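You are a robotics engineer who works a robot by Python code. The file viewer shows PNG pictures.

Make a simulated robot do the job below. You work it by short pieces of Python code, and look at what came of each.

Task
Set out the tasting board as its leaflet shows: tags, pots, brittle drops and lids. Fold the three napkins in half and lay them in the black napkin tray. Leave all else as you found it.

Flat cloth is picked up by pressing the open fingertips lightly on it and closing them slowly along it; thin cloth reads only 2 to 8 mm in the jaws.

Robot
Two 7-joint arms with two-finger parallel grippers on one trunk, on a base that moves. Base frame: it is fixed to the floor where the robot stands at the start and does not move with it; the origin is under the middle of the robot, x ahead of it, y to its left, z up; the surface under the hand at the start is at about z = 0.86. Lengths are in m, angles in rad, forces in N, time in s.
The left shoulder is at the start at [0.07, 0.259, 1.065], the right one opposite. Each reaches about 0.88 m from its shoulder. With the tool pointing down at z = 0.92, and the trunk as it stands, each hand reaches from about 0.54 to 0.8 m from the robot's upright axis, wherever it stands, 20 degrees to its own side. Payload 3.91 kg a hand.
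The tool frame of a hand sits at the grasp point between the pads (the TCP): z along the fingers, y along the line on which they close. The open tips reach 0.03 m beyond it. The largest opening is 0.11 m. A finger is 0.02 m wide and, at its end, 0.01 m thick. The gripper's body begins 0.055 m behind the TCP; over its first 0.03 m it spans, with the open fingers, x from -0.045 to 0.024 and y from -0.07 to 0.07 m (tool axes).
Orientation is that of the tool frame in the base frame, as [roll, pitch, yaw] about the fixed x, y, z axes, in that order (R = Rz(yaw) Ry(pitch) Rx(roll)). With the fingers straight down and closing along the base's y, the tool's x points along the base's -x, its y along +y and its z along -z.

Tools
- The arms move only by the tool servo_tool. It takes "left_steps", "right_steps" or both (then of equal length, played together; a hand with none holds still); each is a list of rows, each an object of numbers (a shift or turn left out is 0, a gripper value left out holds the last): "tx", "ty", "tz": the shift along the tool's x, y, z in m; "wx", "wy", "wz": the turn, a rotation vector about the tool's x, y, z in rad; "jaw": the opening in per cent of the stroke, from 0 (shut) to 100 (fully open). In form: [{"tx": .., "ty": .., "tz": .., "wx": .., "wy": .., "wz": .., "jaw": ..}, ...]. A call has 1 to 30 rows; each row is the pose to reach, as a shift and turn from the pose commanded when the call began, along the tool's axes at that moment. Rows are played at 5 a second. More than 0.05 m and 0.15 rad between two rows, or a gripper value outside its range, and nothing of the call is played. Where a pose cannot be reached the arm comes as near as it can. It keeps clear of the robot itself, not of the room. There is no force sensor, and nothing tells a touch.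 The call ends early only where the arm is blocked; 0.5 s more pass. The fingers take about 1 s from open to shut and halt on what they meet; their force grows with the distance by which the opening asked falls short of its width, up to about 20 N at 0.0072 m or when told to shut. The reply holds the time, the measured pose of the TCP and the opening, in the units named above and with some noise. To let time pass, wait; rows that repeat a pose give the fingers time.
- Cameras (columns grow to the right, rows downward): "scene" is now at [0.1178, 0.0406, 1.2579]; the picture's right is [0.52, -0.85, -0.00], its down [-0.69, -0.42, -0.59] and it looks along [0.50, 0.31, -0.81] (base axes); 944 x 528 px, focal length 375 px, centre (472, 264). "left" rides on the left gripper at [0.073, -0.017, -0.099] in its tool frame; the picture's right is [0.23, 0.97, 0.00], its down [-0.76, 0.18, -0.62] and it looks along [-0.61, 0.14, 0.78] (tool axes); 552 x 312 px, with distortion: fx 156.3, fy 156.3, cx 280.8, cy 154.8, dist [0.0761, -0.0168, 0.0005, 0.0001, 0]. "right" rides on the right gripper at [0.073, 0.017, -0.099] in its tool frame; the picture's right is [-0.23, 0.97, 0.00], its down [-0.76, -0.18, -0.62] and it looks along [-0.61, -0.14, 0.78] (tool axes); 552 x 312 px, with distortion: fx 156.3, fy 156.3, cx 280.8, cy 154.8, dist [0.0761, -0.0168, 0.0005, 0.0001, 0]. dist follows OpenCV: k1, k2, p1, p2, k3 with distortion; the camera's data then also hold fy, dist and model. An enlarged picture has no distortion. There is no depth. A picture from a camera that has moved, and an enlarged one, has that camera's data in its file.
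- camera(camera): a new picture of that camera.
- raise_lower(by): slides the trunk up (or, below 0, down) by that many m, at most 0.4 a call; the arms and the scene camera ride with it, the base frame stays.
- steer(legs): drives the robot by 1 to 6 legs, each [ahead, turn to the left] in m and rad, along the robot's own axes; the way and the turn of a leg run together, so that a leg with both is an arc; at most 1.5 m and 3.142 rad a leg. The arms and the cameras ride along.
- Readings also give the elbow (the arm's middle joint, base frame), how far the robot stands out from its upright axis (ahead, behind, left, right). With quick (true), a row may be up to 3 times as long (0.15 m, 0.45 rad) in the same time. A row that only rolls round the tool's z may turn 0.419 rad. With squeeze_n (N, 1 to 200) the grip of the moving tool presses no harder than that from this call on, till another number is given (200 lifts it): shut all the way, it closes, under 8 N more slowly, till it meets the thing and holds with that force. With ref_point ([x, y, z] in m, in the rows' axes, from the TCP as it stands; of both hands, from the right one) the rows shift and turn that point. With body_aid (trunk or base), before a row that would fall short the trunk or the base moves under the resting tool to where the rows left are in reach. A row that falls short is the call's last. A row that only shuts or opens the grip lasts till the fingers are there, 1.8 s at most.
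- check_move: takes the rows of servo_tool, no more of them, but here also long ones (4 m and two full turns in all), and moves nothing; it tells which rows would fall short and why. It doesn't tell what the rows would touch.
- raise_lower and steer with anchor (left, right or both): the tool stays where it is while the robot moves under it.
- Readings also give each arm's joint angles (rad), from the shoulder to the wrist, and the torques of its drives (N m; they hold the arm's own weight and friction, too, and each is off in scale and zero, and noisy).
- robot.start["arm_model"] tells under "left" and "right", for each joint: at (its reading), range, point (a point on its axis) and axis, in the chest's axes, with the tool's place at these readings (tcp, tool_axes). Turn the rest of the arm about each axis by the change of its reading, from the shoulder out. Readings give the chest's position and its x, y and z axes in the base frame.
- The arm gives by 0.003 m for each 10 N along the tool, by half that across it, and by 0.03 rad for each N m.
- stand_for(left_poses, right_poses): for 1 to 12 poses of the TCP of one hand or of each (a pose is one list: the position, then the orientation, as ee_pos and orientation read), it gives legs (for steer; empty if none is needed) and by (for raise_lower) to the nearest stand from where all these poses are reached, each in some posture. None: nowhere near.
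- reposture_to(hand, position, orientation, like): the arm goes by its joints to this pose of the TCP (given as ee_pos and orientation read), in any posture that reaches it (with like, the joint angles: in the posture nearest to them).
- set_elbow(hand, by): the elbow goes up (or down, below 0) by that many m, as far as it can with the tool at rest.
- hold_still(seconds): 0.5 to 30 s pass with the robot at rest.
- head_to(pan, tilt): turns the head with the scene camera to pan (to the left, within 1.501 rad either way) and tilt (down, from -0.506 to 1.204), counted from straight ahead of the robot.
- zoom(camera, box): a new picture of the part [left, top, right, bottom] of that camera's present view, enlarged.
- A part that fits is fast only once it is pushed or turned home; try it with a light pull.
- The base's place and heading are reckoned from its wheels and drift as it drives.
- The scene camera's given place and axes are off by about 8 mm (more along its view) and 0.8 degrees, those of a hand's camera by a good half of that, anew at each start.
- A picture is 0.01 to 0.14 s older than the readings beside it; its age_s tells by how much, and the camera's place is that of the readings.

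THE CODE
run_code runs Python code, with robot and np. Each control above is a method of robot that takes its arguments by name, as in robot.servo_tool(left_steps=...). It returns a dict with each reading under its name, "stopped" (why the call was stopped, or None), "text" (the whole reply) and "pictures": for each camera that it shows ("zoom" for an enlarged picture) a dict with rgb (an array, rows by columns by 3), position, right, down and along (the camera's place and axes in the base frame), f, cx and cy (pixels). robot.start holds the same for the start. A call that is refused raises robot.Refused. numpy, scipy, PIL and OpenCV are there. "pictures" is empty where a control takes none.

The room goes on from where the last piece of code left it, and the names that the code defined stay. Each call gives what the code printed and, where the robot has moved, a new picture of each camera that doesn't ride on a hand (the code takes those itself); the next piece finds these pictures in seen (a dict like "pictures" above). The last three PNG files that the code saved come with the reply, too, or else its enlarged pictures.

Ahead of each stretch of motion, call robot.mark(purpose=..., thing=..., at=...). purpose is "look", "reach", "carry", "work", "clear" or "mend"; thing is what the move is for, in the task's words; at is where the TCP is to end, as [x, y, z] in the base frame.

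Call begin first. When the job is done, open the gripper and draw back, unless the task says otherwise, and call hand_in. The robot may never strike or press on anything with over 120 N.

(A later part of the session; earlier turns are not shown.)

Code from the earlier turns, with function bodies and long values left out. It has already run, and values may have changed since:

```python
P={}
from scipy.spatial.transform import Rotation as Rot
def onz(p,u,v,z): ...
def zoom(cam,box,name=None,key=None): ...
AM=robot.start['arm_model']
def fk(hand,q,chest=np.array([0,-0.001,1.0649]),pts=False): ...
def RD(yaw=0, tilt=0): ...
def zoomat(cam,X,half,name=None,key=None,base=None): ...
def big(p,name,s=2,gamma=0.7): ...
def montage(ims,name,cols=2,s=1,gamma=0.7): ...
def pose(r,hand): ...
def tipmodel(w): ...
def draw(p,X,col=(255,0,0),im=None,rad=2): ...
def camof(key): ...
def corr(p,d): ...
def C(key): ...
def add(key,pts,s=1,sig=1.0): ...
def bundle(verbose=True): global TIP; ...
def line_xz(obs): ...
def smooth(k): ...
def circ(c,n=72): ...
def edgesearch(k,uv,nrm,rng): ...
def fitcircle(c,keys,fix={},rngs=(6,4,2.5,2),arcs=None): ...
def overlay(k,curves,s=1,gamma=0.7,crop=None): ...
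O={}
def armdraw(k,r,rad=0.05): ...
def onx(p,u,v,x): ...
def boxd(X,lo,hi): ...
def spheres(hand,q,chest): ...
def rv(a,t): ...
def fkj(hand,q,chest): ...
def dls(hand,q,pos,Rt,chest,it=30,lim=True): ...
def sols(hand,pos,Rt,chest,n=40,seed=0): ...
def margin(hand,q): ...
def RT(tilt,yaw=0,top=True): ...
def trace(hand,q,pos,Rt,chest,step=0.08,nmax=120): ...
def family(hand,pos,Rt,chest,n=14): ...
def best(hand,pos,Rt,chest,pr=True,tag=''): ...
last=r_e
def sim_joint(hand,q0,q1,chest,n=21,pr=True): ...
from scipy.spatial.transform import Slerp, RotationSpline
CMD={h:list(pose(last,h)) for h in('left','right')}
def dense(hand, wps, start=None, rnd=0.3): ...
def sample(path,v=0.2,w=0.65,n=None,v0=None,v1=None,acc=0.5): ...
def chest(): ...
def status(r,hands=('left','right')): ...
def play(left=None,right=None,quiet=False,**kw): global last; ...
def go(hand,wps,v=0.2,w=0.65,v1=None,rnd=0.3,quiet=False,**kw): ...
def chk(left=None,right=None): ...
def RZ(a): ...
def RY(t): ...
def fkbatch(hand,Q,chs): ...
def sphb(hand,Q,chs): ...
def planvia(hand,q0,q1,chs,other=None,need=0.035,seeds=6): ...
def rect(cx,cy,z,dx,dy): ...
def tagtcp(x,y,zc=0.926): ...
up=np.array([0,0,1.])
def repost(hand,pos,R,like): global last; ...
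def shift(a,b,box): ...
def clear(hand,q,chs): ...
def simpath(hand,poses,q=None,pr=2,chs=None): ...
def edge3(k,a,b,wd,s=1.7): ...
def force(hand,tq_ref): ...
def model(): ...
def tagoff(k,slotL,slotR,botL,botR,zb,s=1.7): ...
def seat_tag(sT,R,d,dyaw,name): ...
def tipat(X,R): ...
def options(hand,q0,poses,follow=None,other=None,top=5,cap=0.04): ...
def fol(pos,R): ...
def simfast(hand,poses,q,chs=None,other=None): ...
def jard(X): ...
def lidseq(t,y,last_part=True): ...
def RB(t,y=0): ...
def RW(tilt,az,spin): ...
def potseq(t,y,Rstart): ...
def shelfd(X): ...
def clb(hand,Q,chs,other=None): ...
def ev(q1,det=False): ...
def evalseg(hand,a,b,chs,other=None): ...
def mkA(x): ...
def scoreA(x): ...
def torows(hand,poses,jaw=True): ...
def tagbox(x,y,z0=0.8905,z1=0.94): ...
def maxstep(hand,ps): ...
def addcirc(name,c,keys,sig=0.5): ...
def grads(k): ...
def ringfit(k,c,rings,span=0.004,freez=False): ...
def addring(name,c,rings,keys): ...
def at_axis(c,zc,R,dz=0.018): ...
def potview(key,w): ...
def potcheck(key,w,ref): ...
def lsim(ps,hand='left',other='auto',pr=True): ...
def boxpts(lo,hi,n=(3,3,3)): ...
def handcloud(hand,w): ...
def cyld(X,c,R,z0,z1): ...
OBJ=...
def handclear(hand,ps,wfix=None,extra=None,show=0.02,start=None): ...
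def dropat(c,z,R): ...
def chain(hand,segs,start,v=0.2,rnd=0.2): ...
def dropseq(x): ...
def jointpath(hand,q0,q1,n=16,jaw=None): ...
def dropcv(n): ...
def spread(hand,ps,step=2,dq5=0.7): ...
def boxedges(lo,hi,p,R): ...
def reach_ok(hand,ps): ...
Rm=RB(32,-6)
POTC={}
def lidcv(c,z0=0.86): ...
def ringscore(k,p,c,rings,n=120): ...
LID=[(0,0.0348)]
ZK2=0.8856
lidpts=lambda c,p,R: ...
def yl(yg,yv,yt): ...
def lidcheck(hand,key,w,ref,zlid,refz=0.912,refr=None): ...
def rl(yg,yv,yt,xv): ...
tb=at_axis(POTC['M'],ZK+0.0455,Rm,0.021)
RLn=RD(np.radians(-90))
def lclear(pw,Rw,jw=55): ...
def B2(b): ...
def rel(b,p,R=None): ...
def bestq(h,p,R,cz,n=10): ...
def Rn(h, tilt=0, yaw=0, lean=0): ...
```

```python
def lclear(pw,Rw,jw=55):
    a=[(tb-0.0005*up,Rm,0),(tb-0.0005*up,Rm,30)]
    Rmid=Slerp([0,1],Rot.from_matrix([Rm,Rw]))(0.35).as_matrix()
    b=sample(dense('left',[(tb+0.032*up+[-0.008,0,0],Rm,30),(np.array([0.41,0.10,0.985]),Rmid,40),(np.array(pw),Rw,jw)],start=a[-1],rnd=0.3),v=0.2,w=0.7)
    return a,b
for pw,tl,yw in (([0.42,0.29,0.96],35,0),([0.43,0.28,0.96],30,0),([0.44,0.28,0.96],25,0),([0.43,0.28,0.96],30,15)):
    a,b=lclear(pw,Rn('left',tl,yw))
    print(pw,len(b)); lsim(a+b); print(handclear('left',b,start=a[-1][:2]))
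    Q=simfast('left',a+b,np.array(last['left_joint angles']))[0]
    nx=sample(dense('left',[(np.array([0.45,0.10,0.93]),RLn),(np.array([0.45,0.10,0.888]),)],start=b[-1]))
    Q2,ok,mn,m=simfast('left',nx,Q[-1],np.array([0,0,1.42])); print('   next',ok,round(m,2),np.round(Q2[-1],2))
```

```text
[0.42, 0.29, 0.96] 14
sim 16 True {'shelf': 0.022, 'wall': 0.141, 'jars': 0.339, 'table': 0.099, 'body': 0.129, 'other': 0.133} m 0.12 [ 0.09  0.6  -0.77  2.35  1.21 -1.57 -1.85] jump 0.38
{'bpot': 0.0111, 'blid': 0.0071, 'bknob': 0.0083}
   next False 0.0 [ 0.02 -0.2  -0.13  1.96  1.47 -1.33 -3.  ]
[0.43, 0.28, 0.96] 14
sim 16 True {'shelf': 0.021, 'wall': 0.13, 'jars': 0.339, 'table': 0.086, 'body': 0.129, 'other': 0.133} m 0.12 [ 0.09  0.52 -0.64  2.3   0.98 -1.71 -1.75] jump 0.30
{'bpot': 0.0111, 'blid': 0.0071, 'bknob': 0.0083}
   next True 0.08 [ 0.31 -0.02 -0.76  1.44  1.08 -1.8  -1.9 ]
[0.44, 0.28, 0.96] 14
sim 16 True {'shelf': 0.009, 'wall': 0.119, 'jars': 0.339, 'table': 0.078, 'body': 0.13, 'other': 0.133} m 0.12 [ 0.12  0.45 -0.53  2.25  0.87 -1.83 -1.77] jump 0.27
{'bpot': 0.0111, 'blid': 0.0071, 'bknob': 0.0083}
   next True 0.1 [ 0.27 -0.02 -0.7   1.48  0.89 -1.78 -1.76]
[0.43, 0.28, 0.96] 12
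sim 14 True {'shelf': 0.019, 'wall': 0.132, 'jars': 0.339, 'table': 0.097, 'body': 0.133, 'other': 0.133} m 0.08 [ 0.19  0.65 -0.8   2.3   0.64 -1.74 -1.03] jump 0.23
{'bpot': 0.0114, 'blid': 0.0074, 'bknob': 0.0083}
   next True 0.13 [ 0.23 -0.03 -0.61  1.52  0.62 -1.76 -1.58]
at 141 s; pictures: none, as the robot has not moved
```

```python
def lclear(pw,Rw,mid,fr=0.3,jw=55):
    a=[(tb-0.0005*up,Rm,0),(tb-0.0005*up,Rm,30)]
    Rmid=Slerp([0,1],Rot.from_matrix([Rm,Rw]))(fr).as_matrix()
    b=sample(dense('left',[(tb+0.027*up+[-0.012,0,0],Rm,30),(np.array(mid),Rmid,40),(np.array(pw),Rw,jw)],start=a[-1],rnd=0.3),v=0.2,w=0.7)
    return a,b
for pw,tl,yw,mid in (([0.43,0.28,0.95],35,15,[0.41,0.09,0.972]),([0.43,0.28,0.95],35,25,[0.41,0.09,0.972]),([0.44,0.28,0.945],35,15,[0.415,0.09,0.97]),([0.44,0.28,0.945],32,20,[0.41,0.09,0.97])):
    a,b=lclear(pw,Rn('left',tl,yw),mid)
    print(pw,len(b)); lsim(a+b); print(handclear('left',b,start=a[-1][:2],show=0.03))
    Q=simfast('left',a+b,np.array(last['left_joint angles']))[0]; print('   max q4 %.2f min q6 %.2f'%(Q[:,3].max(),Q[:,5].min()))
    nx=sample(dense('left',[(np.array([0.45,0.10,0.93]),RLn),(np.array([0.45,0.10,0.888]),)],start=b[-1]))
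    Q2,ok,mn,m=simfast('left',nx,Q[-1],np.array([0,0,1.42])); print('   next',ok,round(m,2),np.round(Q2[-1],2))
```

```text
[0.43, 0.28, 0.95] 12
sim 14 True {'shelf': 0.026, 'wall': 0.133, 'jars': 0.339, 'table': 0.102, 'body': 0.138, 'other': 0.133} m 0.12 [ 0.23  0.74 -0.93  2.29  0.52 -1.62 -0.76] jump 0.20
{'bpot': 0.011, 'rpot': 0.0173, 'blid': 0.007, 'bknob': 0.0074}
   max q4 2.30 min q6 -1.89
   next True 0.14 [ 0.2  -0.04 -0.52  1.54  0.36 -1.75 -1.41]
[0.43, 0.28, 0.95] 11
sim 13 True {'shelf': 0.026, 'wall': 0.137, 'jars': 0.339, 'table': 0.101, 'body': 0.14, 'other': 0.133} m 0.09 [ 0.33  0.75 -1.01  2.27  0.34 -1.73 -0.39] jump 0.17
{'bpot': 0.0113, 'rpot': 0.0171, 'blid': 0.0073, 'bknob': 0.0076}
   max q4 2.28 min q6 -1.92
   next True 0.16 [ 0.19 -0.05 -0.48  1.55  0.24 -1.75 -1.33]
[0.44, 0.28, 0.945] 12
sim 14 True {'shelf': 0.026, 'wall': 0.123, 'jars': 0.339, 'table': 0.101, 'body': 0.142, 'other': 0.133} m 0.13 [ 0.19  0.69 -0.85  2.25  0.51 -1.6  -0.84] jump 0.21
{'bpot': 0.011, 'rpot': 0.0131, 'blid': 0.007, 'bknob': 0.0071}
   max q4 2.27 min q6 -1.88
   next True 0.14 [ 0.2  -0.04 -0.51  1.55  0.33 -1.75 -1.39]
[0.44, 0.28, 0.945] 12
sim 14 True {'shelf': 0.025, 'wall': 0.124, 'jars': 0.339, 'table': 0.098, 'body': 0.141, 'other': 0.133} m 0.11 [ 0.21  0.66 -0.83  2.23  0.51 -1.7  -0.79] jump 0.20
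{'bpot': 0.0107, 'rpot': 0.0146, 'blid': 0.0067, 'bknob': 0.0069}
   max q4 2.26 min q6 -1.89
   next True 0.14 [ 0.2  -0.04 -0.53  1.54  0.39 -1.75 -1.43]
at 141 s; pictures: none, as the robot has not moved
```

```python
a,b=lclear([0.43,0.28,0.95],Rn('left',35,15),[0.41,0.09,0.972])
_,br,cr,glr,Rgr,tlr,Rqr=rl(32,25,12,0.385)
print(glr,tlr,len(br))
assert reach_ok('left',a+b) and reach_ok('right',br)
br=sample(dense('right',[(glr,Rgr,30)]),v=0.09)
robot.mark(purpose='clear',thing='blue lid',at=[0.43,0.28,0.95])
play(left=a+b)
robot.mark(purpose='reach',thing='red lid',at=[float(v) for v in glr])
play(right=br+[(glr,Rgr,0)])
zr0=last['right_ee_pos'][2]
zoomat('right',[*O['rlid'][:2],0.87],85,'a.png',key='Rrl2')
```

```text
[ 0.4028 -0.2857  0.901 ] [0.4302 0.0874 0.9465] 2
t 146.4 stopped None ["left joints allow a turn about the tool's z of: [2.094, -3.665]"] chest [0.0001, -0.0011, 1.3396]
left [0.4297 0.2804 0.9501] err [-0.3  0.4  0.1] [-0.002 -0.     0.003] w 0.0607 q [ 0.65  0.84 -1.59  2.29  1.   -1.62 -0.78] elb [0.236, 0.521, 1.12] shelf 0.041
t 147.9 stopped None ["right joints allow a turn about the tool's z of: [5.236, -0.873]"] chest [0.0, -0.0009, 1.3396]
right [ 0.4022 -0.2858  0.9016] err [-0.6 -0.1  0.6] [-0.001 -0.    -0.002] w 0.0148 q [-0.07  0.97 -0.53  2.15 -0.45 -0.64 -2.15] elb [0.081, -0.564, 1.111] shelf 0.183
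at 148 s; pictures: scene, a.png
```

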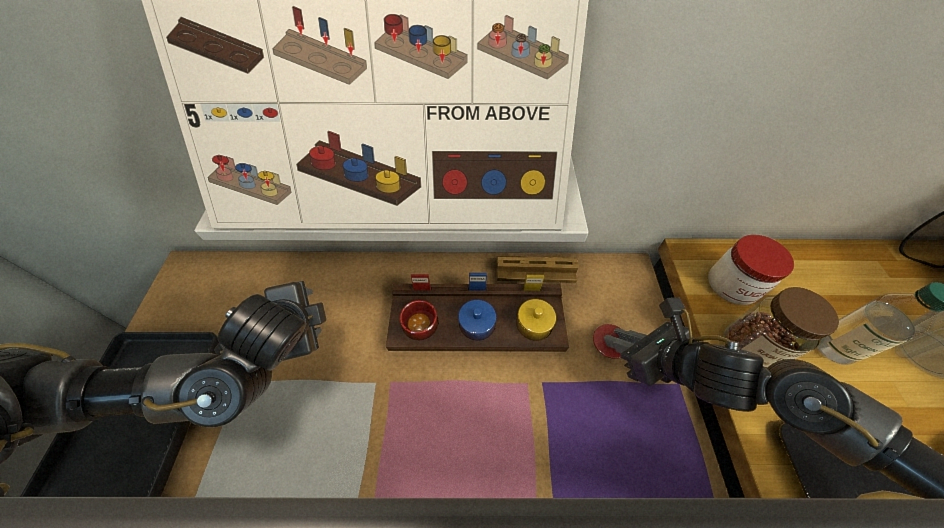

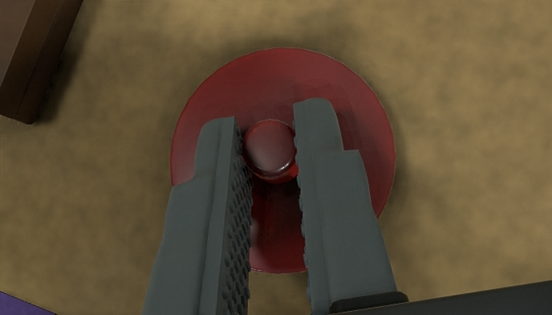

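```python
OBJ.pop('rlid',None); OBJ.pop('rknob',None)
P['s_r']=seen['scene']
ld,e1=ringfit('Rrl2',[*O['rlid'][:2],0.870],LID); print(ld,e1)
pr,Rr=pose(last,'right'); off=Rr.T@(ld-pr); print('lid top centre in tool',off)
cr=[(p,R,0) for p,R,j in cr]
ex=lidpts(ld,pr,Rr)
print(len(cr),handclear('right',cr,wfix=0.0148,extra=ex,show=0.03)); lsim(cr,'right'); print(reach_ok('right',cr))
print('lid at end',cr[-1][0]+cr[-1][1]@off, POTC['L'])
```

```text
[ 0.4153 -0.2778  0.87  ] 0.1514746965179845
lid top centre in tool [-0.0103  0.0001  0.0336]
14 {'table': 0.0056, 'ypot': 0.007, 'bpot': 0.0094, 'rpot': 0.0033, 'ylid': 0.0031, 'yknob': 0.0153, 'blid': 0.0054, 'bknob': 0.0103}
sim 14 True {'shelf': 0.04, 'wall': 0.166, 'jars': 0.04, 'table': 0.109, 'body': 0.105, 'other': 0.064} m 0.09 [ 0.66  0.03 -1.37  1.84 -0.42 -1.67 -1.51] jump 0.33
True
lid at end [0.4452 0.0905 0.9254] [0.4442 0.0904]
at 148 s; pictures: scene
```

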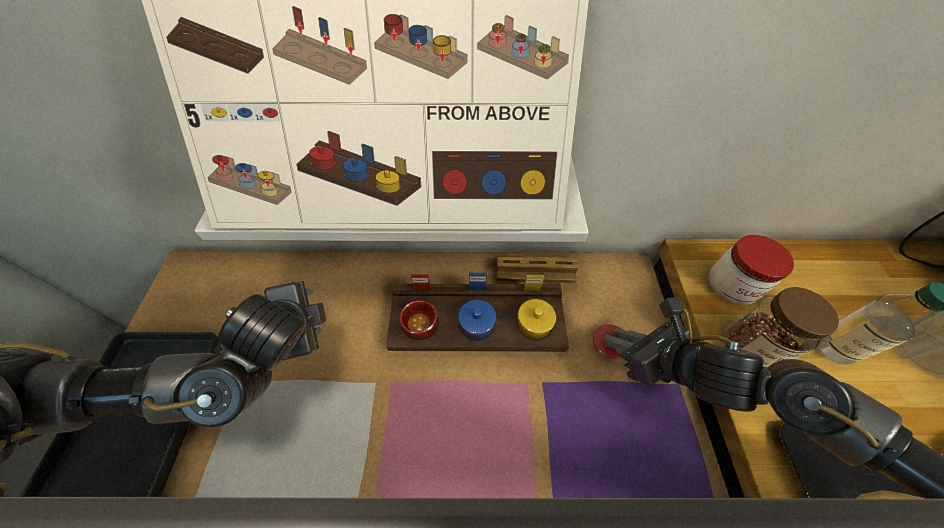

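```python
tlr=tlr+[-0.0008,0,0]
def rcar(h1,h2,xv,xv2):
    Rv=RT(43,25)
    return sample(dense('right',[(glr+h1*up+[-0.012,0.0,0],),(at_axis([xv,-0.15],ZK2+h2,Rv,0.021),Rv),(at_axis([xv2,0.01],ZK2+h2,Rqr,0.021),Rqr),(tlr+0.022*up+[-0.005,-0.006,0],),(tlr+0.0105*up,)],rnd=0.3),v=0.18)
for args in ((0.055,0.073,0.385,0.39),(0.06,0.075,0.385,0.385),(0.055,0.072,0.38,0.385)):
    cr=rcar(*args)
    print(args,len(cr),handclear('right',cr,wfix=0.0148,extra=ex,show=0.03)); lsim(cr,'right')
```

```text
(0.055, 0.073, 0.385, 0.39) 14 {'table': 0.0057, 'ypot': 0.0175, 'bpot': 0.0186, 'rpot': 0.0033, 'ylid': 0.0136, 'yknob': 0.0152, 'blid': 0.0144, 'bknob': 0.0099}
sim 14 True {'shelf': 0.043, 'wall': 0.166, 'jars': 0.047, 'table': 0.116, 'body': 0.1, 'other': 0.064} m 0.05 [ 0.79  0.04 -1.67  1.85  0.31 -1.67 -1.93] jump 0.80
(0.06, 0.075, 0.385, 0.385) 15 {'table': 0.0052, 'ypot': 0.0198, 'bpot': 0.02, 'rpot': 0.0033, 'ylid': 0.0159, 'yknob': 0.0163, 'blid': 0.0158, 'bknob': 0.015}
sim 15 True {'shelf': 0.043, 'wall': 0.166, 'jars': 0.051, 'table': 0.115, 'body': 0.096, 'other': 0.064} m 0.05 [ 0.81  0.03 -1.71  1.84  0.43 -1.67 -2.  ] jump 0.71
(0.055, 0.072, 0.38, 0.385) 15 {'table': 0.0052, 'ypot': 0.0173, 'bpot': 0.018, 'rpot': 0.0033, 'ylid': 0.0133, 'yknob': 0.0198, 'blid': 0.0139, 'bknob': 0.0151}
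sim 15 True {'shelf': 0.044, 'wall': 0.166, 'jars': 0.025, 'table': 0.114, 'body': 0.097, 'other': 0.064} m 0.05 [ 0.75  0.05 -1.57  1.85  0.08 -1.67 -1.8 ] jump 0.57
at 148 s; pictures: none, as the robot has not moved
```

```python
cr=rcar(0.055,0.072,0.38,0.385)
Q=simfast('right',cr,np.array(last['right_joint angles']))[0]
print(np.round(np.c_[Q,[p for p,_,_ in cr]],2))
def rcar2(h1,h2,xv,xv2,yv,tv=43):
    Rv=RT(43,yv)
    return sample(dense('right',[(glr+h1*up+[-0.012,0.0,0],),(at_axis([xv,-0.15],ZK2+h2,Rv,0.021),Rv),(at_axis([xv2,0.01],ZK2+h2,Rqr,0.021),Rqr),(tlr+0.022*up+[-0.005,-0.006,0],),(tlr+0.0105*up,)],rnd=0.3),v=0.17)
for yv in (5,10,15,20,25,30,35):
    c=rcar2(0.055,0.072,0.385,0.385,yv); print(yv); lsim(c,'right')
```

```text
[[-0.05  1.   -0.52  2.21 -0.49 -0.66 -2.08  0.4  -0.29  0.92]
 [-0.02  1.06 -0.52  2.31 -0.56 -0.7  -1.95  0.39 -0.28  0.95]
 [ 0.05  0.99 -0.58  2.38 -0.64 -0.85 -1.85  0.38 -0.25  0.96]
 [ 0.13  0.9  -0.66  2.43 -0.72 -1.01 -1.75  0.38 -0.22  0.96]
 [ 0.28  0.82 -0.82  2.46 -0.83 -1.17 -1.56  0.37 -0.19  0.97]
 [ 0.67  0.79 -1.39  2.46 -0.61 -1.34 -1.39  0.37 -0.15  0.97]
 [ 0.86  0.67 -1.73  2.44 -0.23 -1.49 -1.49  0.37 -0.12  0.97]
 [ 0.86  0.55 -1.76  2.39 -0.08 -1.6  -1.57  0.37 -0.09  0.97]
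 [ 0.83  0.43 -1.75  2.33 -0.02 -1.7  -1.6   0.37 -0.05  0.97]
 [ 0.81  0.31 -1.73  2.26  0.   -1.77 -1.61  0.37 -0.02  0.97]
 [ 0.79  0.21 -1.7   2.17  0.03 -1.81 -1.63  0.38  0.01  0.97]
 [ 0.77  0.15 -1.64  2.07  0.06 -1.77 -1.71  0.4   0.04  0.97]
 [ 0.76  0.09 -1.59  1.97  0.07 -1.73 -1.78  0.41  0.07  0.97]
 [ 0.75  0.05 -1.56  1.89  0.08 -1.7  -1.81  0.43  0.08  0.97]
 [ 0.75  0.05 -1.57  1.85  0.08 -1.67 -1.8   0.43  0.09  0.96]]
5
sim 15 True {'shelf': 0.03, 'wall': 0.166, 'jars': 0.044, 'table': 0.076, 'body': 0.095, 'other': 0.064} m 0.05 [ 0.61 -0.01 -1.24  1.82 -0.76 -1.69 -1.32] jump 0.25
10
sim 15 True {'shelf': 0.034, 'wall': 0.166, 'jars': 0.052, 'table': 0.087, 'body': 0.096, 'other': 0.064} m 0.05 [ 0.63  0.01 -1.3   1.83 -0.62 -1.68 -1.39] jump 0.29
15
sim 15 True {'shelf': 0.042, 'wall': 0.166, 'jars': 0.039, 'table': 0.112, 'body': 0.097, 'other': 0.064} m 0.05 [ 0.68  0.03 -1.41  1.85 -0.34 -1.67 -1.55] jump 0.35
20
sim 15 True {'shelf': 0.044, 'wall': 0.166, 'jars': 0.021, 'table': 0.115, 'body': 0.097, 'other': 0.064} m 0.05 [ 0.72  0.04 -1.5   1.85 -0.1  -1.67 -1.7 ] jump 0.56
25
sim 15 True {'shelf': 0.044, 'wall': 0.166, 'jars': 0.044, 'table': 0.115, 'body': 0.098, 'other': 0.064} m 0.06 [ 0.78  0.04 -1.65  1.85  0.26 -1.67 -1.91] jump 0.62
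30
sim 15 True {'shelf': 0.042, 'wall': 0.166, 'jars': 0.052, 'table': 0.115, 'body': 0.098, 'other': 0.064} m 0.06 [ 0.84  0.02 -1.78  1.84  0.6  -1.68 -2.1 ] jump 0.97
35
sim 15 True {'shelf': 0.018, 'wall': 0.146, 'jars': 0.052, 'table': 0.115, 'body': 0.099, 'other': 0.064} m 0.04 [ 0.9  -0.03 -1.92  1.8   0.97 -1.7  -2.31] jump 1.10
at 148 s; pictures: none, as the robot has not moved
```

```python
def rcar3(h2,xv,yv):
    Rv=RT(43,yv)
    return sample(dense('right',[(glr+0.045*up+[0.003,0.005,0],),(at_axis([xv,-0.19],ZK2+h2,Rv,0.021),Rv),(at_axis([xv,0.03],ZK2+h2,Rqr,0.021),Rqr),(tlr+0.028*up+[-0.002,-0.004,0],),(tlr+0.0105*up,)],rnd=0.3),v=0.18)
for args in ((0.092,0.43,20),(0.092,0.42,15),(0.09,0.41,15),(0.08,0.40,12),(0.075,0.39,12)):
    c=rcar3(*args); print(args,handclear('right',c,wfix=0.0148,extra=ex,show=0.03)); lsim(c,'right')
```

```text
(0.092, 0.43, 20) {'table': 0.0057, 'rpot': 0.0033, 'ylid': 0.0286, 'yknob': 0.0151, 'blid': 0.0291, 'bknob': 0.0143, 'shelf': 0.0137}
sim 14 False {'shelf': 0.011, 'wall': 0.131, 'jars': 0.053, 'table': 0.116, 'body': 0.104, 'other': 0.272} m 0.00 [ 1.64 -0.13 -2.57  2.4  -1.47 -1.26  0.96] jump 1.34
(0.092, 0.42, 15) {'table': 0.0057, 'rpot': 0.0033, 'ylid': 0.0294, 'yknob': 0.0151, 'blid': 0.0292, 'bknob': 0.0147, 'shelf': 0.0206}
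sim 14 True {'shelf': 0.001, 'wall': 0.149, 'jars': 0.053, 'table': 0.116, 'body': 0.114, 'other': 0.064} m 0.00 [ 0.93 -0.07 -2.    1.78  1.17 -1.73 -2.43] jump 1.60
(0.09, 0.41, 15) {'table': 0.0058, 'rpot': 0.0033, 'ylid': 0.0283, 'yknob': 0.0133, 'blid': 0.0284, 'bknob': 0.0133, 'shelf': 0.0263}
sim 14 True {'shelf': 0.005, 'wall': 0.149, 'jars': 0.053, 'table': 0.116, 'body': 0.106, 'other': 0.064} m 0.00 [ 0.92 -0.06 -1.97  1.79  1.09 -1.72 -2.39] jump 1.13
(0.08, 0.4, 12) {'table': 0.0058, 'ypot': 0.0249, 'bpot': 0.0263, 'rpot': 0.0033, 'ylid': 0.0212, 'yknob': 0.0064, 'blid': 0.0223, 'bknob': 0.0053}
sim 14 True {'shelf': 0.036, 'wall': 0.166, 'jars': 0.021, 'table': 0.116, 'body': 0.103, 'other': 0.064} m 0.06 [ 0.75  0.05 -1.57  1.85  0.08 -1.67 -1.8 ] jump 0.74
(0.075, 0.39, 12) {'table': 0.0053, 'ypot': 0.0218, 'bpot': 0.0223, 'rpot': 0.0033, 'ylid': 0.0178, 'yknob': 0.0122, 'blid': 0.0183, 'bknob': 0.0111}
sim 15 True {'shelf': 0.038, 'wall': 0.166, 'jars': 0.036, 'table': 0.114, 'body': 0.098, 'other': 0.064} m 0.04 [ 0.68  0.04 -1.42  1.85 -0.3  -1.67 -1.58] jump 0.45
at 148 s; pictures: none, as the robot has not moved
```

```python
cr=rcar2(0.055,0.072,0.385,0.385,8)
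print(handclear('right',cr,wfix=0.0148,extra=ex,show=0.03)); ok=lsim(cr,'right')
assert ok and reach_ok('right',cr)
robot.mark(purpose='carry',thing='red lid',at=[float(v) for v in tlr])
play(right=cr)
pr,Rr=pose(last,'right'); c=pr+Rr@off; print('lid est',c,POTC['L'])
print(lidcheck('right','rl3','L','M',c[2],refz=0.9145,refr=LID))
zoomat('scene',[*POTC['L'],0.92],60,'a.png',key='s_rl3')
```

```text
{'table': 0.0055, 'ypot': 0.0166, 'bpot': 0.018, 'rpot': 0.0033, 'ylid': 0.0128, 'yknob': 0.0157, 'blid': 0.0139, 'bknob': 0.0144}
sim 15 True {'shelf': 0.032, 'wall': 0.166, 'jars': 0.048, 'table': 0.081, 'body': 0.096, 'other': 0.064} m 0.05 [ 0.62 -0.   -1.27  1.83 -0.7  -1.68 -1.35] jump 0.26
t 151.4 stopped None ["right joints allow a turn about the tool's z of: [5.585, -2.094]"] chest [0.0003, -0.0009, 1.3398]
right [0.4301 0.0875 0.9569] err [ 0.7  0.1 -0.1] [ 0.003 -0.001  0.002] w 0.0148 q [ 0.62  0.   -1.27  1.83 -0.7  -1.68 -1.35] elb [0.298, -0.232, 1.037] shelf 0.034
lid est [0.4452 0.0907 0.9253] [0.4442 0.0904]
lid [0.87 0.03] 0.21 knob [1.83 0.11] 0.22 ref [-0.73  0.13] 0.26
[-0.0016  0.0001]
at 151 s; pictures: scene, z0.png, a.png
```

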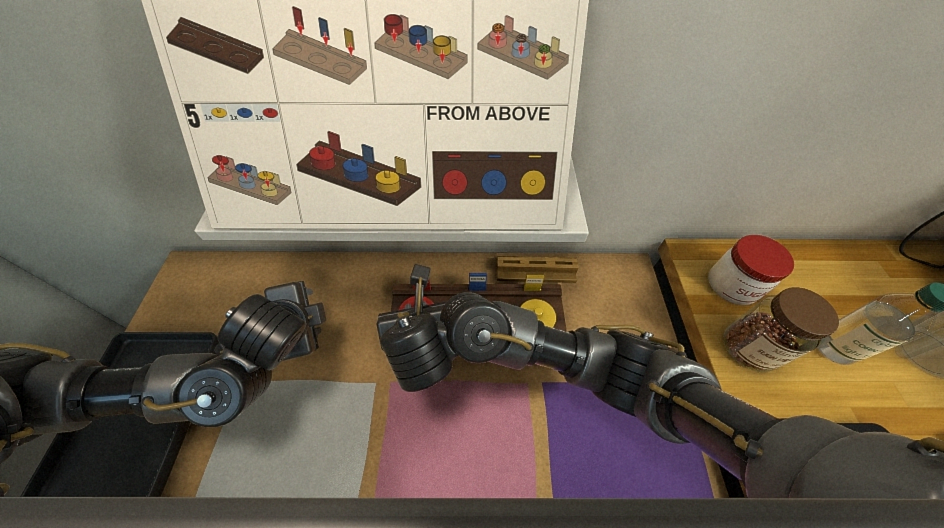

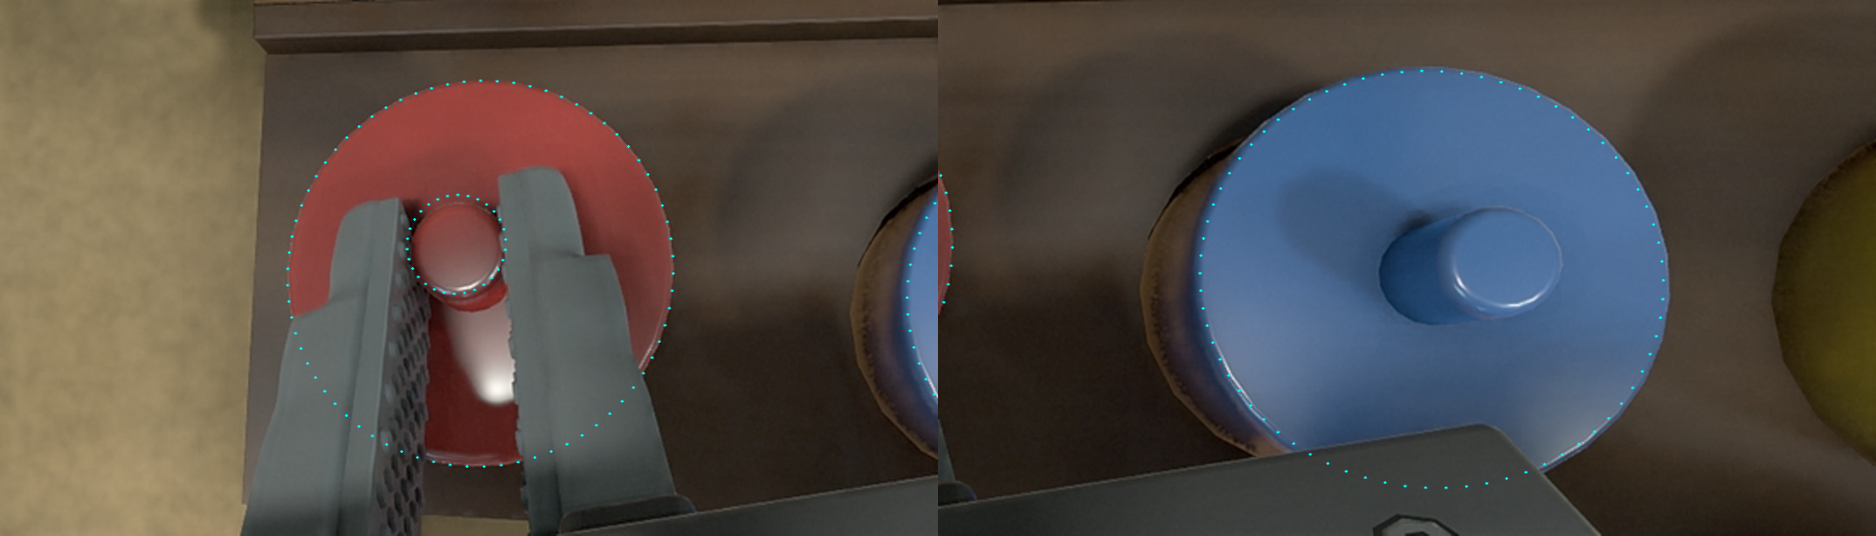

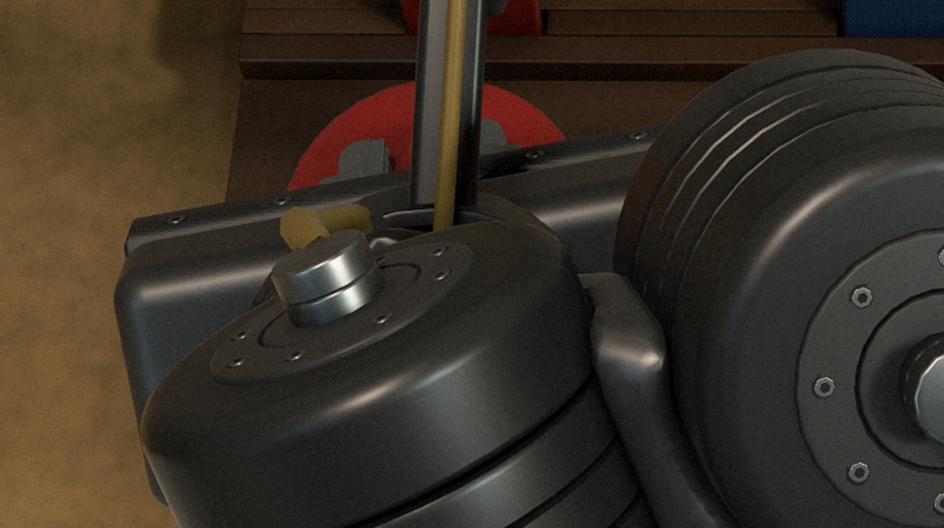

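```python
zoomat('left',[*POTC['L'],0.912],46,key='Lrl')
ld,e1=ringfit('Lrl',[*POTC['L'],c[2]],LID); 
from PIL import Image
Image.fromarray(P['Lrl']['rgb']).resize((1656,936),Image.LANCZOS).save('a.png')
print(ld,e1)
```

```text
[0.4475 0.0866 0.9253] 0.07317676292213908
at 151 s; pictures: a.png
```

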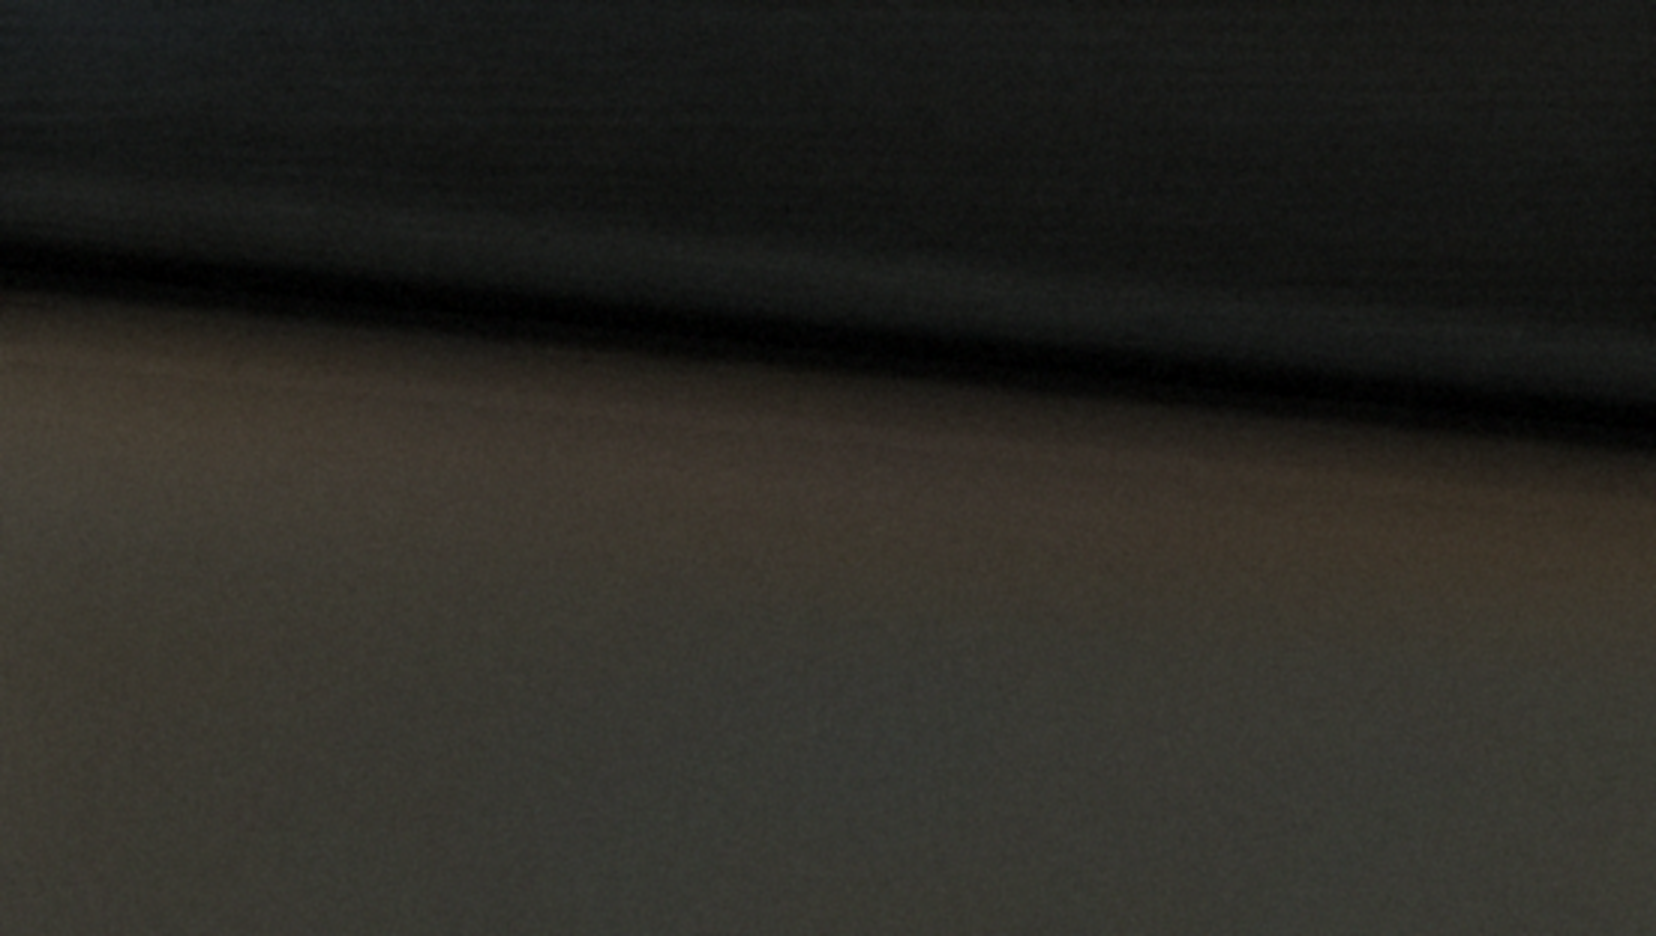

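```python
tlr=tlr+[-0.0012,0,0]
tq0=np.array(last['right_joint torques'])
ps=sample(dense('right',[(tlr+0.006*up,),(tlr-0.0028*up,)]),v=0.025)
assert reach_ok('right',ps)
play(right=ps)
print('rise',last['right_ee_pos'][2]-zr0, force('right',tq0))
pr,Rr=pose(last,'right'); c=pr+Rr@off; print(c)
print(lidcheck('right','rl4','L','M',c[2],refz=0.9145,refr=LID))
```

```text
t 152.4 stopped None ["right joints allow a turn about the tool's z of: [5.585, -2.094]"] chest [-0.0005, -0.0009, 1.34]
right [0.4281 0.0878 0.9466] err [-0.1  0.4  2.9] [ 0.002 -0.005  0.003] w 0.0148 q [ 0.65  0.01 -1.33  1.81 -0.69 -1.65 -1.29] elb [0.306, -0.235, 1.043] shelf 0.040
rise 0.04500000000000004 [0.3488 0.1467 6.8954]
[0.4433 0.091  0.9151]
lid [-0.82  0.39] 0.21 knob [0.07 0.54] 0.21 ref [-0.64  0.18] 0.26
[ 0.0002 -0.0002]
at 152 s; pictures: scene, z0.png
```

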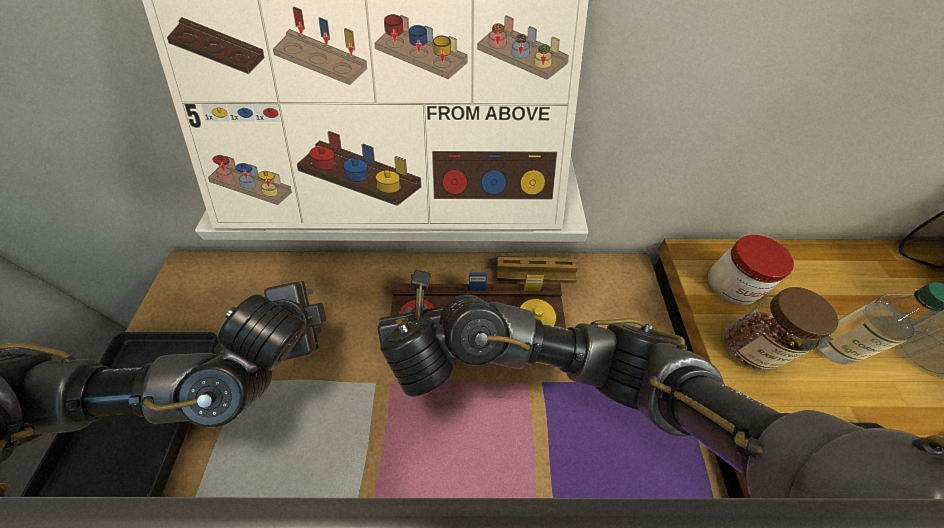

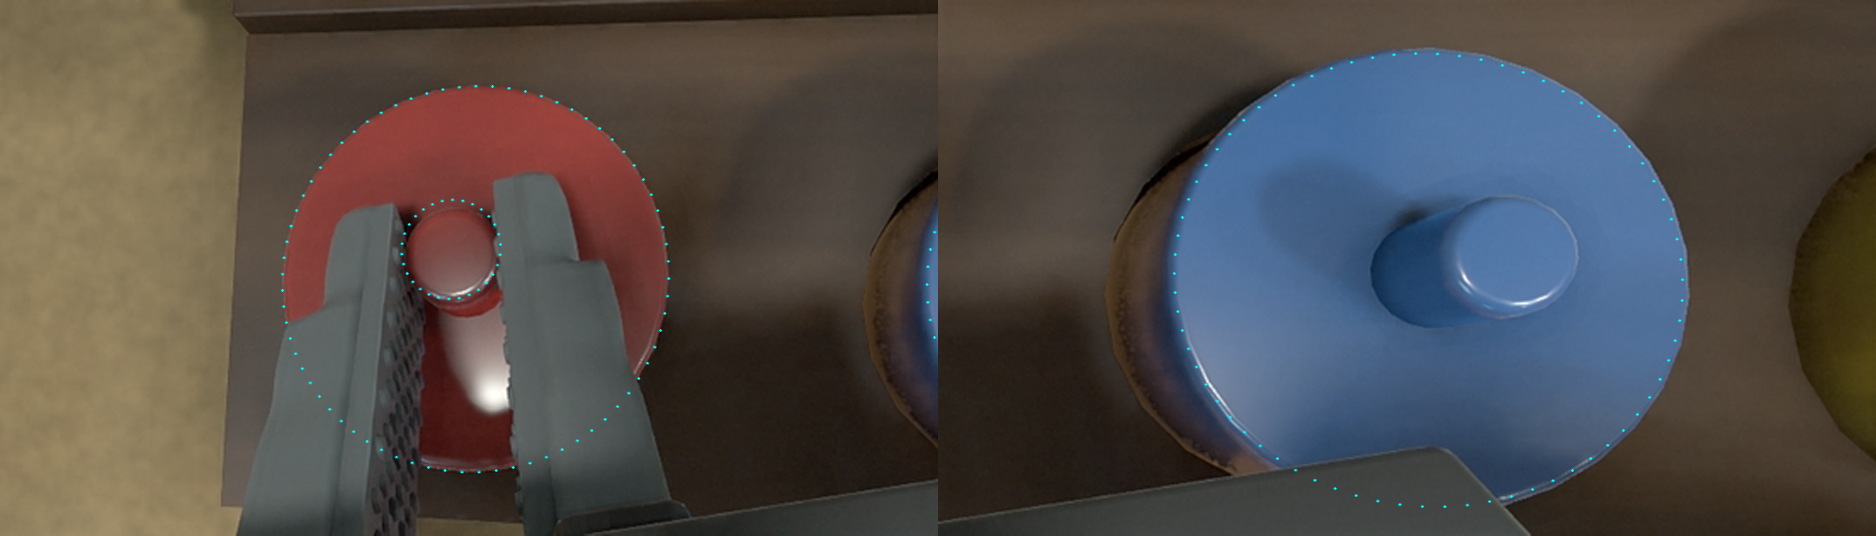

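```python
OBJ['rlid']=('c',POTC['L'],0.035,0.86,0.916); OBJ['rknob']=('c',POTC['L'],0.008,0.86,0.936)
a=[(tlr-0.0003*up,Rqr,0),(tlr-0.0003*up,Rqr,30)]
pe=tlr+np.array([-0.03,-0.006,0.032])
b=sample(dense('right',[(tlr+np.array([-0.012,-0.0025,0.02]),Rqr,30),(pe,Rqr,40)],start=a[-1]),v=0.12)
print(handclear('right',b,start=a[-1][:2],show=0.03)); ok=lsim(a+b,'right')
assert ok and reach_ok('right',a+b)
robot.mark(purpose='clear',thing='red lid',at=[float(v) for v in pe])
play(right=a+b)
r=robot.camera(camera='right'); P['Rend']=r['pictures']['right']
Image.fromarray(P['Rend']['rgb']).resize((1104,624),Image.LANCZOS).save('a.png')
```

```text
{'rpot': 0.01, 'rlid': 0.006, 'rknob': 0.0081}
sim 5 True {'shelf': 0.036, 'wall': 0.168, 'jars': 0.171, 'table': 0.099, 'body': 0.115, 'other': 0.063} m 0.20 [ 0.52 -0.02 -1.21  1.95 -0.7  -1.81 -1.43] jump 0.06
t 154.0 stopped None ["right joints allow a turn about the tool's z of: [1.047, -1.745]"] chest [0.0001, -0.0007, 1.3398]
right [0.3985 0.0814 0.9782] err [ 0.3  0.  -0.3] [ 0.005 -0.003  0.005] w 0.044 q [ 0.53 -0.01 -1.22  1.96 -0.7  -1.8  -1.43] elb [0.27, -0.228, 1.019] shelf 0.037
at 154 s; pictures: scene, a.png
```

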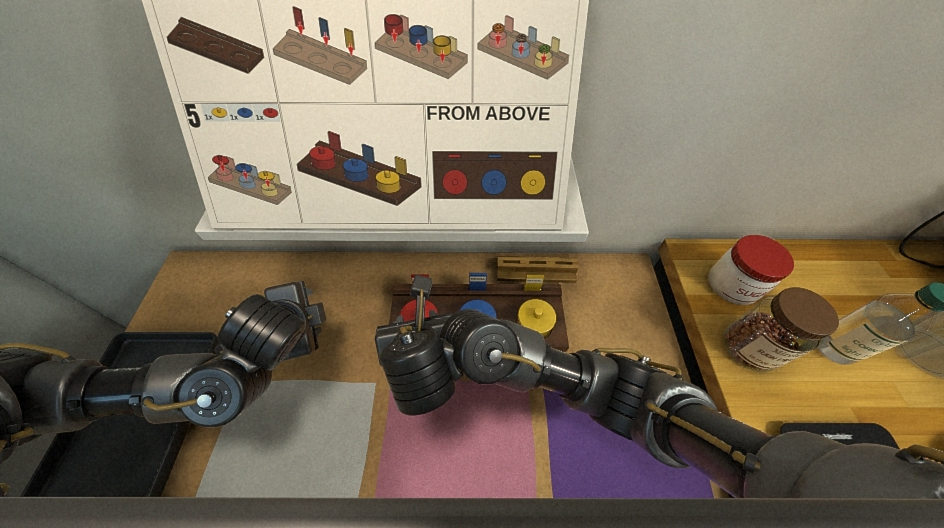

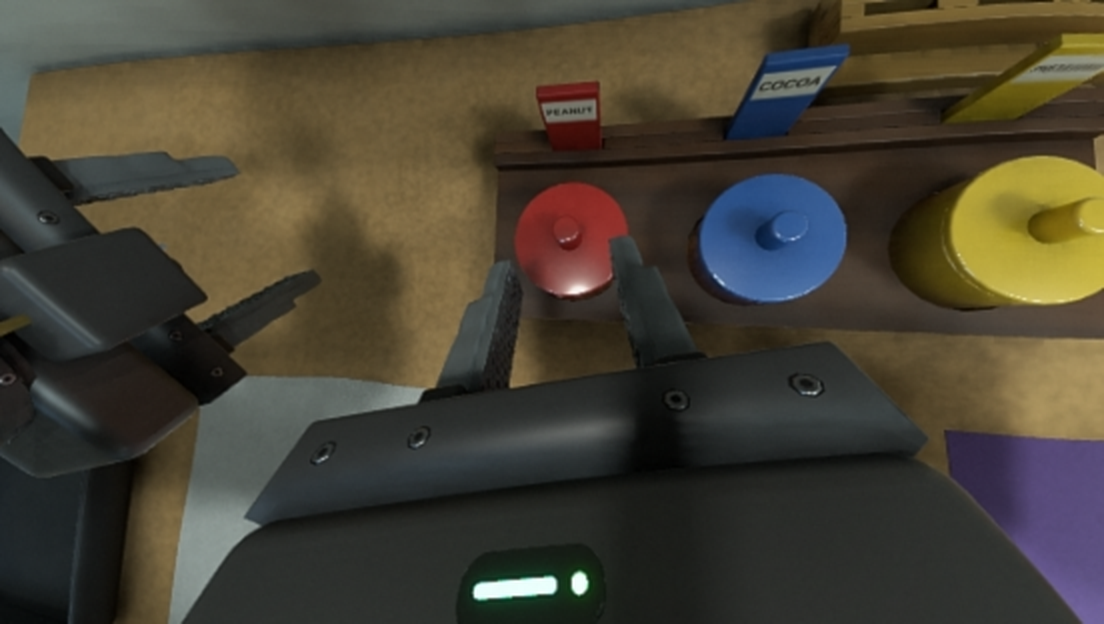

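```python
_fam={}
def fam2(h,p,R,cz):
    chs=np.array([0,-0.001,cz]); lo,hi=np.array(AM[h]['range']).T
    for q0 in ([0.4,0.05,-0.5,1.5,0,-1.6,-1.4],[0.8,0.3,-1.3,1.4,0,-1.2,-0.5],[0.4,0.05,-0.5,1.5,0,-1.6,0.5],[0.6,0.0,-0.8,1.0,0.3,-1.2,-2.3],[0.6,0.0,-0.8,1.0,0.3,-1.2,1.8]):
        q,ok=dls(h,np.array(q0),p,R,chs,40)
        if ok and q[5]<0: return np.array(trace(h,q,p,R,chs,step=0.12,nmax=40))
    return None
def score(h,p,R,cz=1.42):
    F=fam2(h,np.array(p),R,cz)
    if F is None: return -1,None
    chs=np.array([0,-0.001,cz]); lo,hi=np.array(AM[h]['range']).T
    m=np.minimum(F-lo,hi-F).min(1); X,r=sphb(h,F,chs)[2:]
    cb=(boxd(X,chs+[-0.15,-0.17,-0.13],chs+[0.135,0.17,0.1])-r)[:,5:].min(1)
    s=np.minimum(m,cb*6); i=s.argmax(); return s[i],F[i]
def two(c,z,yaw,tilt,sep=0.175):
    d=np.array([-np.sin(np.radians(yaw)),np.cos(np.radians(yaw)),0])*sep/2; c=np.array([c[0],c[1],z])
    return {'left':(c+d,Rn('left',tilt,yaw)),'right':(c-d,Rn('right',tilt,yaw))}
def sc2(b,c,z,yaw,tilt,cz=1.42):
    T=two(c,z,yaw,tilt); return [score(h,*rel(b,*T[h]),cz)[0] for h in T]
import time; t0=time.time()
for name,cy in (('pink',0.0145),('purple',-0.26),('grey',0.2875)):
    for bx in (-0.22,-0.28):
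        for ps_ in (-35,-20,0,20,35):
            if abs(np.degrees(np.arctan2(cy,0.213-bx))-ps_)>32: continue
            b=(bx,0,np.radians(ps_))
            print(name,bx,ps_,np.round(sc2(b,(0.213,cy),0.888,0,0),2),np.round(sc2(b,(0.213,cy),1.03,0,30),2))
print(time.time()-t0)
```

```text
pink -0.22 -20 [0.22 0.15] [0.11 0.33]
pink -0.22 0 [0.25 0.26] [0.23 0.21]
pink -0.22 20 [0.22 0.22] [0.34 0.15]
pink -0.28 -20 [0.23 0.05] [0.24 0.28]
pink -0.28 0 [0.3  0.27] [0.3  0.28]
pink -0.28 20 [0.11 0.23] [0.31 0.21]
purple -0.22 -35 [0.26 0.29] [-1.    0.16]
purple -0.22 -20 [0.29 0.33] [0.07 0.35]
purple -0.22 0 [-1.    0.23] [0.12 0.28]
purple -0.28 -35 [0.3 0.1] [0.06 0.58]
purple -0.28 -20 [0.28 0.48] [0.18 0.29]
purple -0.28 0 [-1.    0.28] [0.09 0.33]
grey -0.22 20 [0.35 0.22] [0.33 0.1 ]
grey -0.22 35 [0.32 0.28] [ 0.14 -1.  ]
grey -0.28 0 [ 0.29 -1.  ] [0.31 0.01]
grey -0.28 20 [0.5  0.19] [0.27 0.2 ]
grey -0.28 35 [0.12 0.3 ] [0.63 0.07]
1.7542157173156738
at 154 s; pictures: none, as the robot has not moved
```

```python
for bxy in ((-0.22,0),(-0.15,0.08),(-0.15,0.16),(-0.22,0.16),(-0.15,0.25)):
    for ps_ in (35,50,65):
        b=(*bxy,np.radians(ps_))
        print(bxy,ps_,np.round(sc2(b,(0.25,0.615),1.03,90,30),2),np.round(sc2(b,(0.25,0.51),0.895,90,35),2))
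```

```text
(-0.22, 0) 35 [ 0.35 -1.  ] [ 0.57 -1.  ]
(-0.22, 0) 50 [ 0.33 -1.  ] [ 0.2 -1. ]
(-0.22, 0) 65 [-1.    0.46] [-1.    0.81]
(-0.15, 0.08) 35 [ 0.09 -1.  ] [0.28 0.2 ]
(-0.15, 0.08) 50 [0.22 0.44] [0.41 0.71]
(-0.15, 0.08) 65 [0.17 0.74] [0.1  1.06]
(-0.15, 0.16) 35 [-1.    0.27] [0.17 0.56]
(-0.15, 0.16) 50 [0.09 0.71] [0.3  0.93]
(-0.15, 0.16) 65 [0.17 0.21] [0.07 0.9 ]
(-0.22, 0.16) 35 [0.05 0.14] [0.31 0.5 ]
(-0.22, 0.16) 50 [0.21 0.73] [0.12 0.94]
(-0.22, 0.16) 65 [-1.    0.75] [-1.    1.05]
(-0.15, 0.25) 35 [-1.    0.58] [0.08 0.82]
(-0.15, 0.25) 50 [-1.    0.13] [0.21 0.89]
(-0.15, 0.25) 65 [0.11 0.23] [-1.    0.01]
at 154 s; pictures: none, as the robot has not moved
```

```python
robot.mark(purpose='look',thing='floor behind the robot, before backing off for the napkins',at=[float(v) for v in CMD['right'][0]])
r=robot.head_to(pan=-1.5,tilt=0.75); P['s_right']=(r['pictures'].get('scene') or robot.camera(camera='scene')['pictures']['scene'])
r=robot.head_to(pan=1.5,tilt=0.75); P['s_left']=(r['pictures'].get('scene') or robot.camera(camera='scene')['pictures']['scene']); last=r
Image.fromarray(P['s_right']['rgb']).save('a.png')
print(r['stands out'])
```

```text
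[0.48, 0.28, 0.59, 0.32]
at 159 s; pictures: scene, a.png
```

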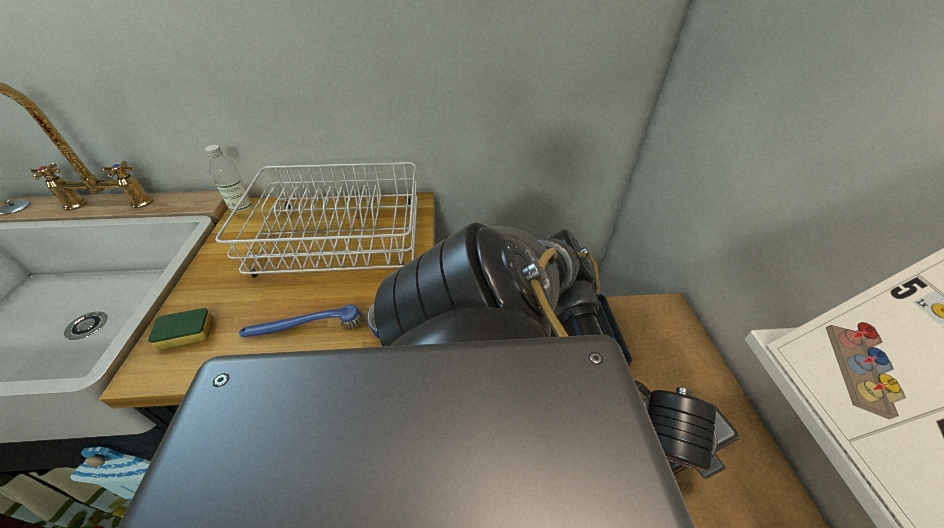

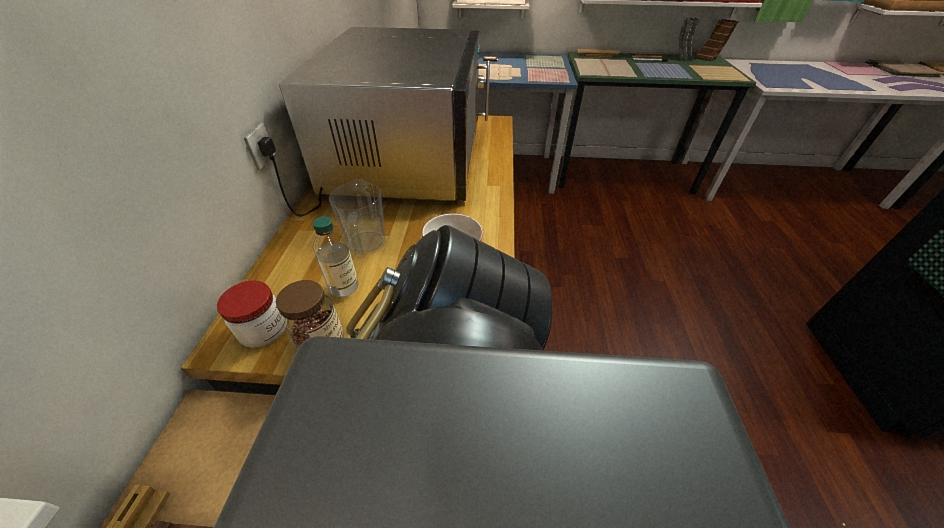

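```python
cl=C('s_left'); crr=C('s_right')
print(cl['position'],crr['position'])
for z in (0.86,0.9,0.92):
    print(z,[np.round(onz(cl,u,v,z)[:2],3).tolist() for u,v in ((101,400),(180,396),(434,193),(434,240),(226,193))])
print('rack feet',[np.round(onz(cl,u,v,0.9)[:2],3).tolist() for u,v in ((254,275),(405,262))])
print('table corner',onz(cl,683,294,0.86))
print('right counter edge',[np.round(onz(crr,u,v,0.9)[:2],3).tolist() for u,v in ((513,117),(514,250),(182,369))])
print('dark thing',[np.round(onz(crr,u,v,0.0)[:2],3).tolist() for u,v in ((808,325),(880,428),(940,437))])
zoom('scene',[0,300,300,528],'a.png','s_left2')
```

```text
[0.0609 0.0852 1.5573] [ 0.0517 -0.0873  1.5573]
0.86 [[-0.626, 0.475], [-0.478, 0.473], [0.014, 1.155], [0.015, 0.913], [-0.671, 1.196]]
0.9 [[-0.586, 0.452], [-0.447, 0.451], [0.017, 1.093], [0.017, 0.865], [-0.629, 1.132]]
0.92 [[-0.567, 0.441], [-0.432, 0.44], [0.018, 1.063], [0.019, 0.841], [-0.608, 1.101]]
rack feet [[-0.419, 0.761], [-0.056, 0.784]]
table corner [0.632  0.6662 0.86  ]
right counter edge [[-0.015, -1.683], [-0.011, -0.83], [0.637, -0.431]]
dark thing [[-1.603, -1.383], [-1.599, -0.855], [-1.819, -0.834]]
at 159 s; pictures: a.png
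```

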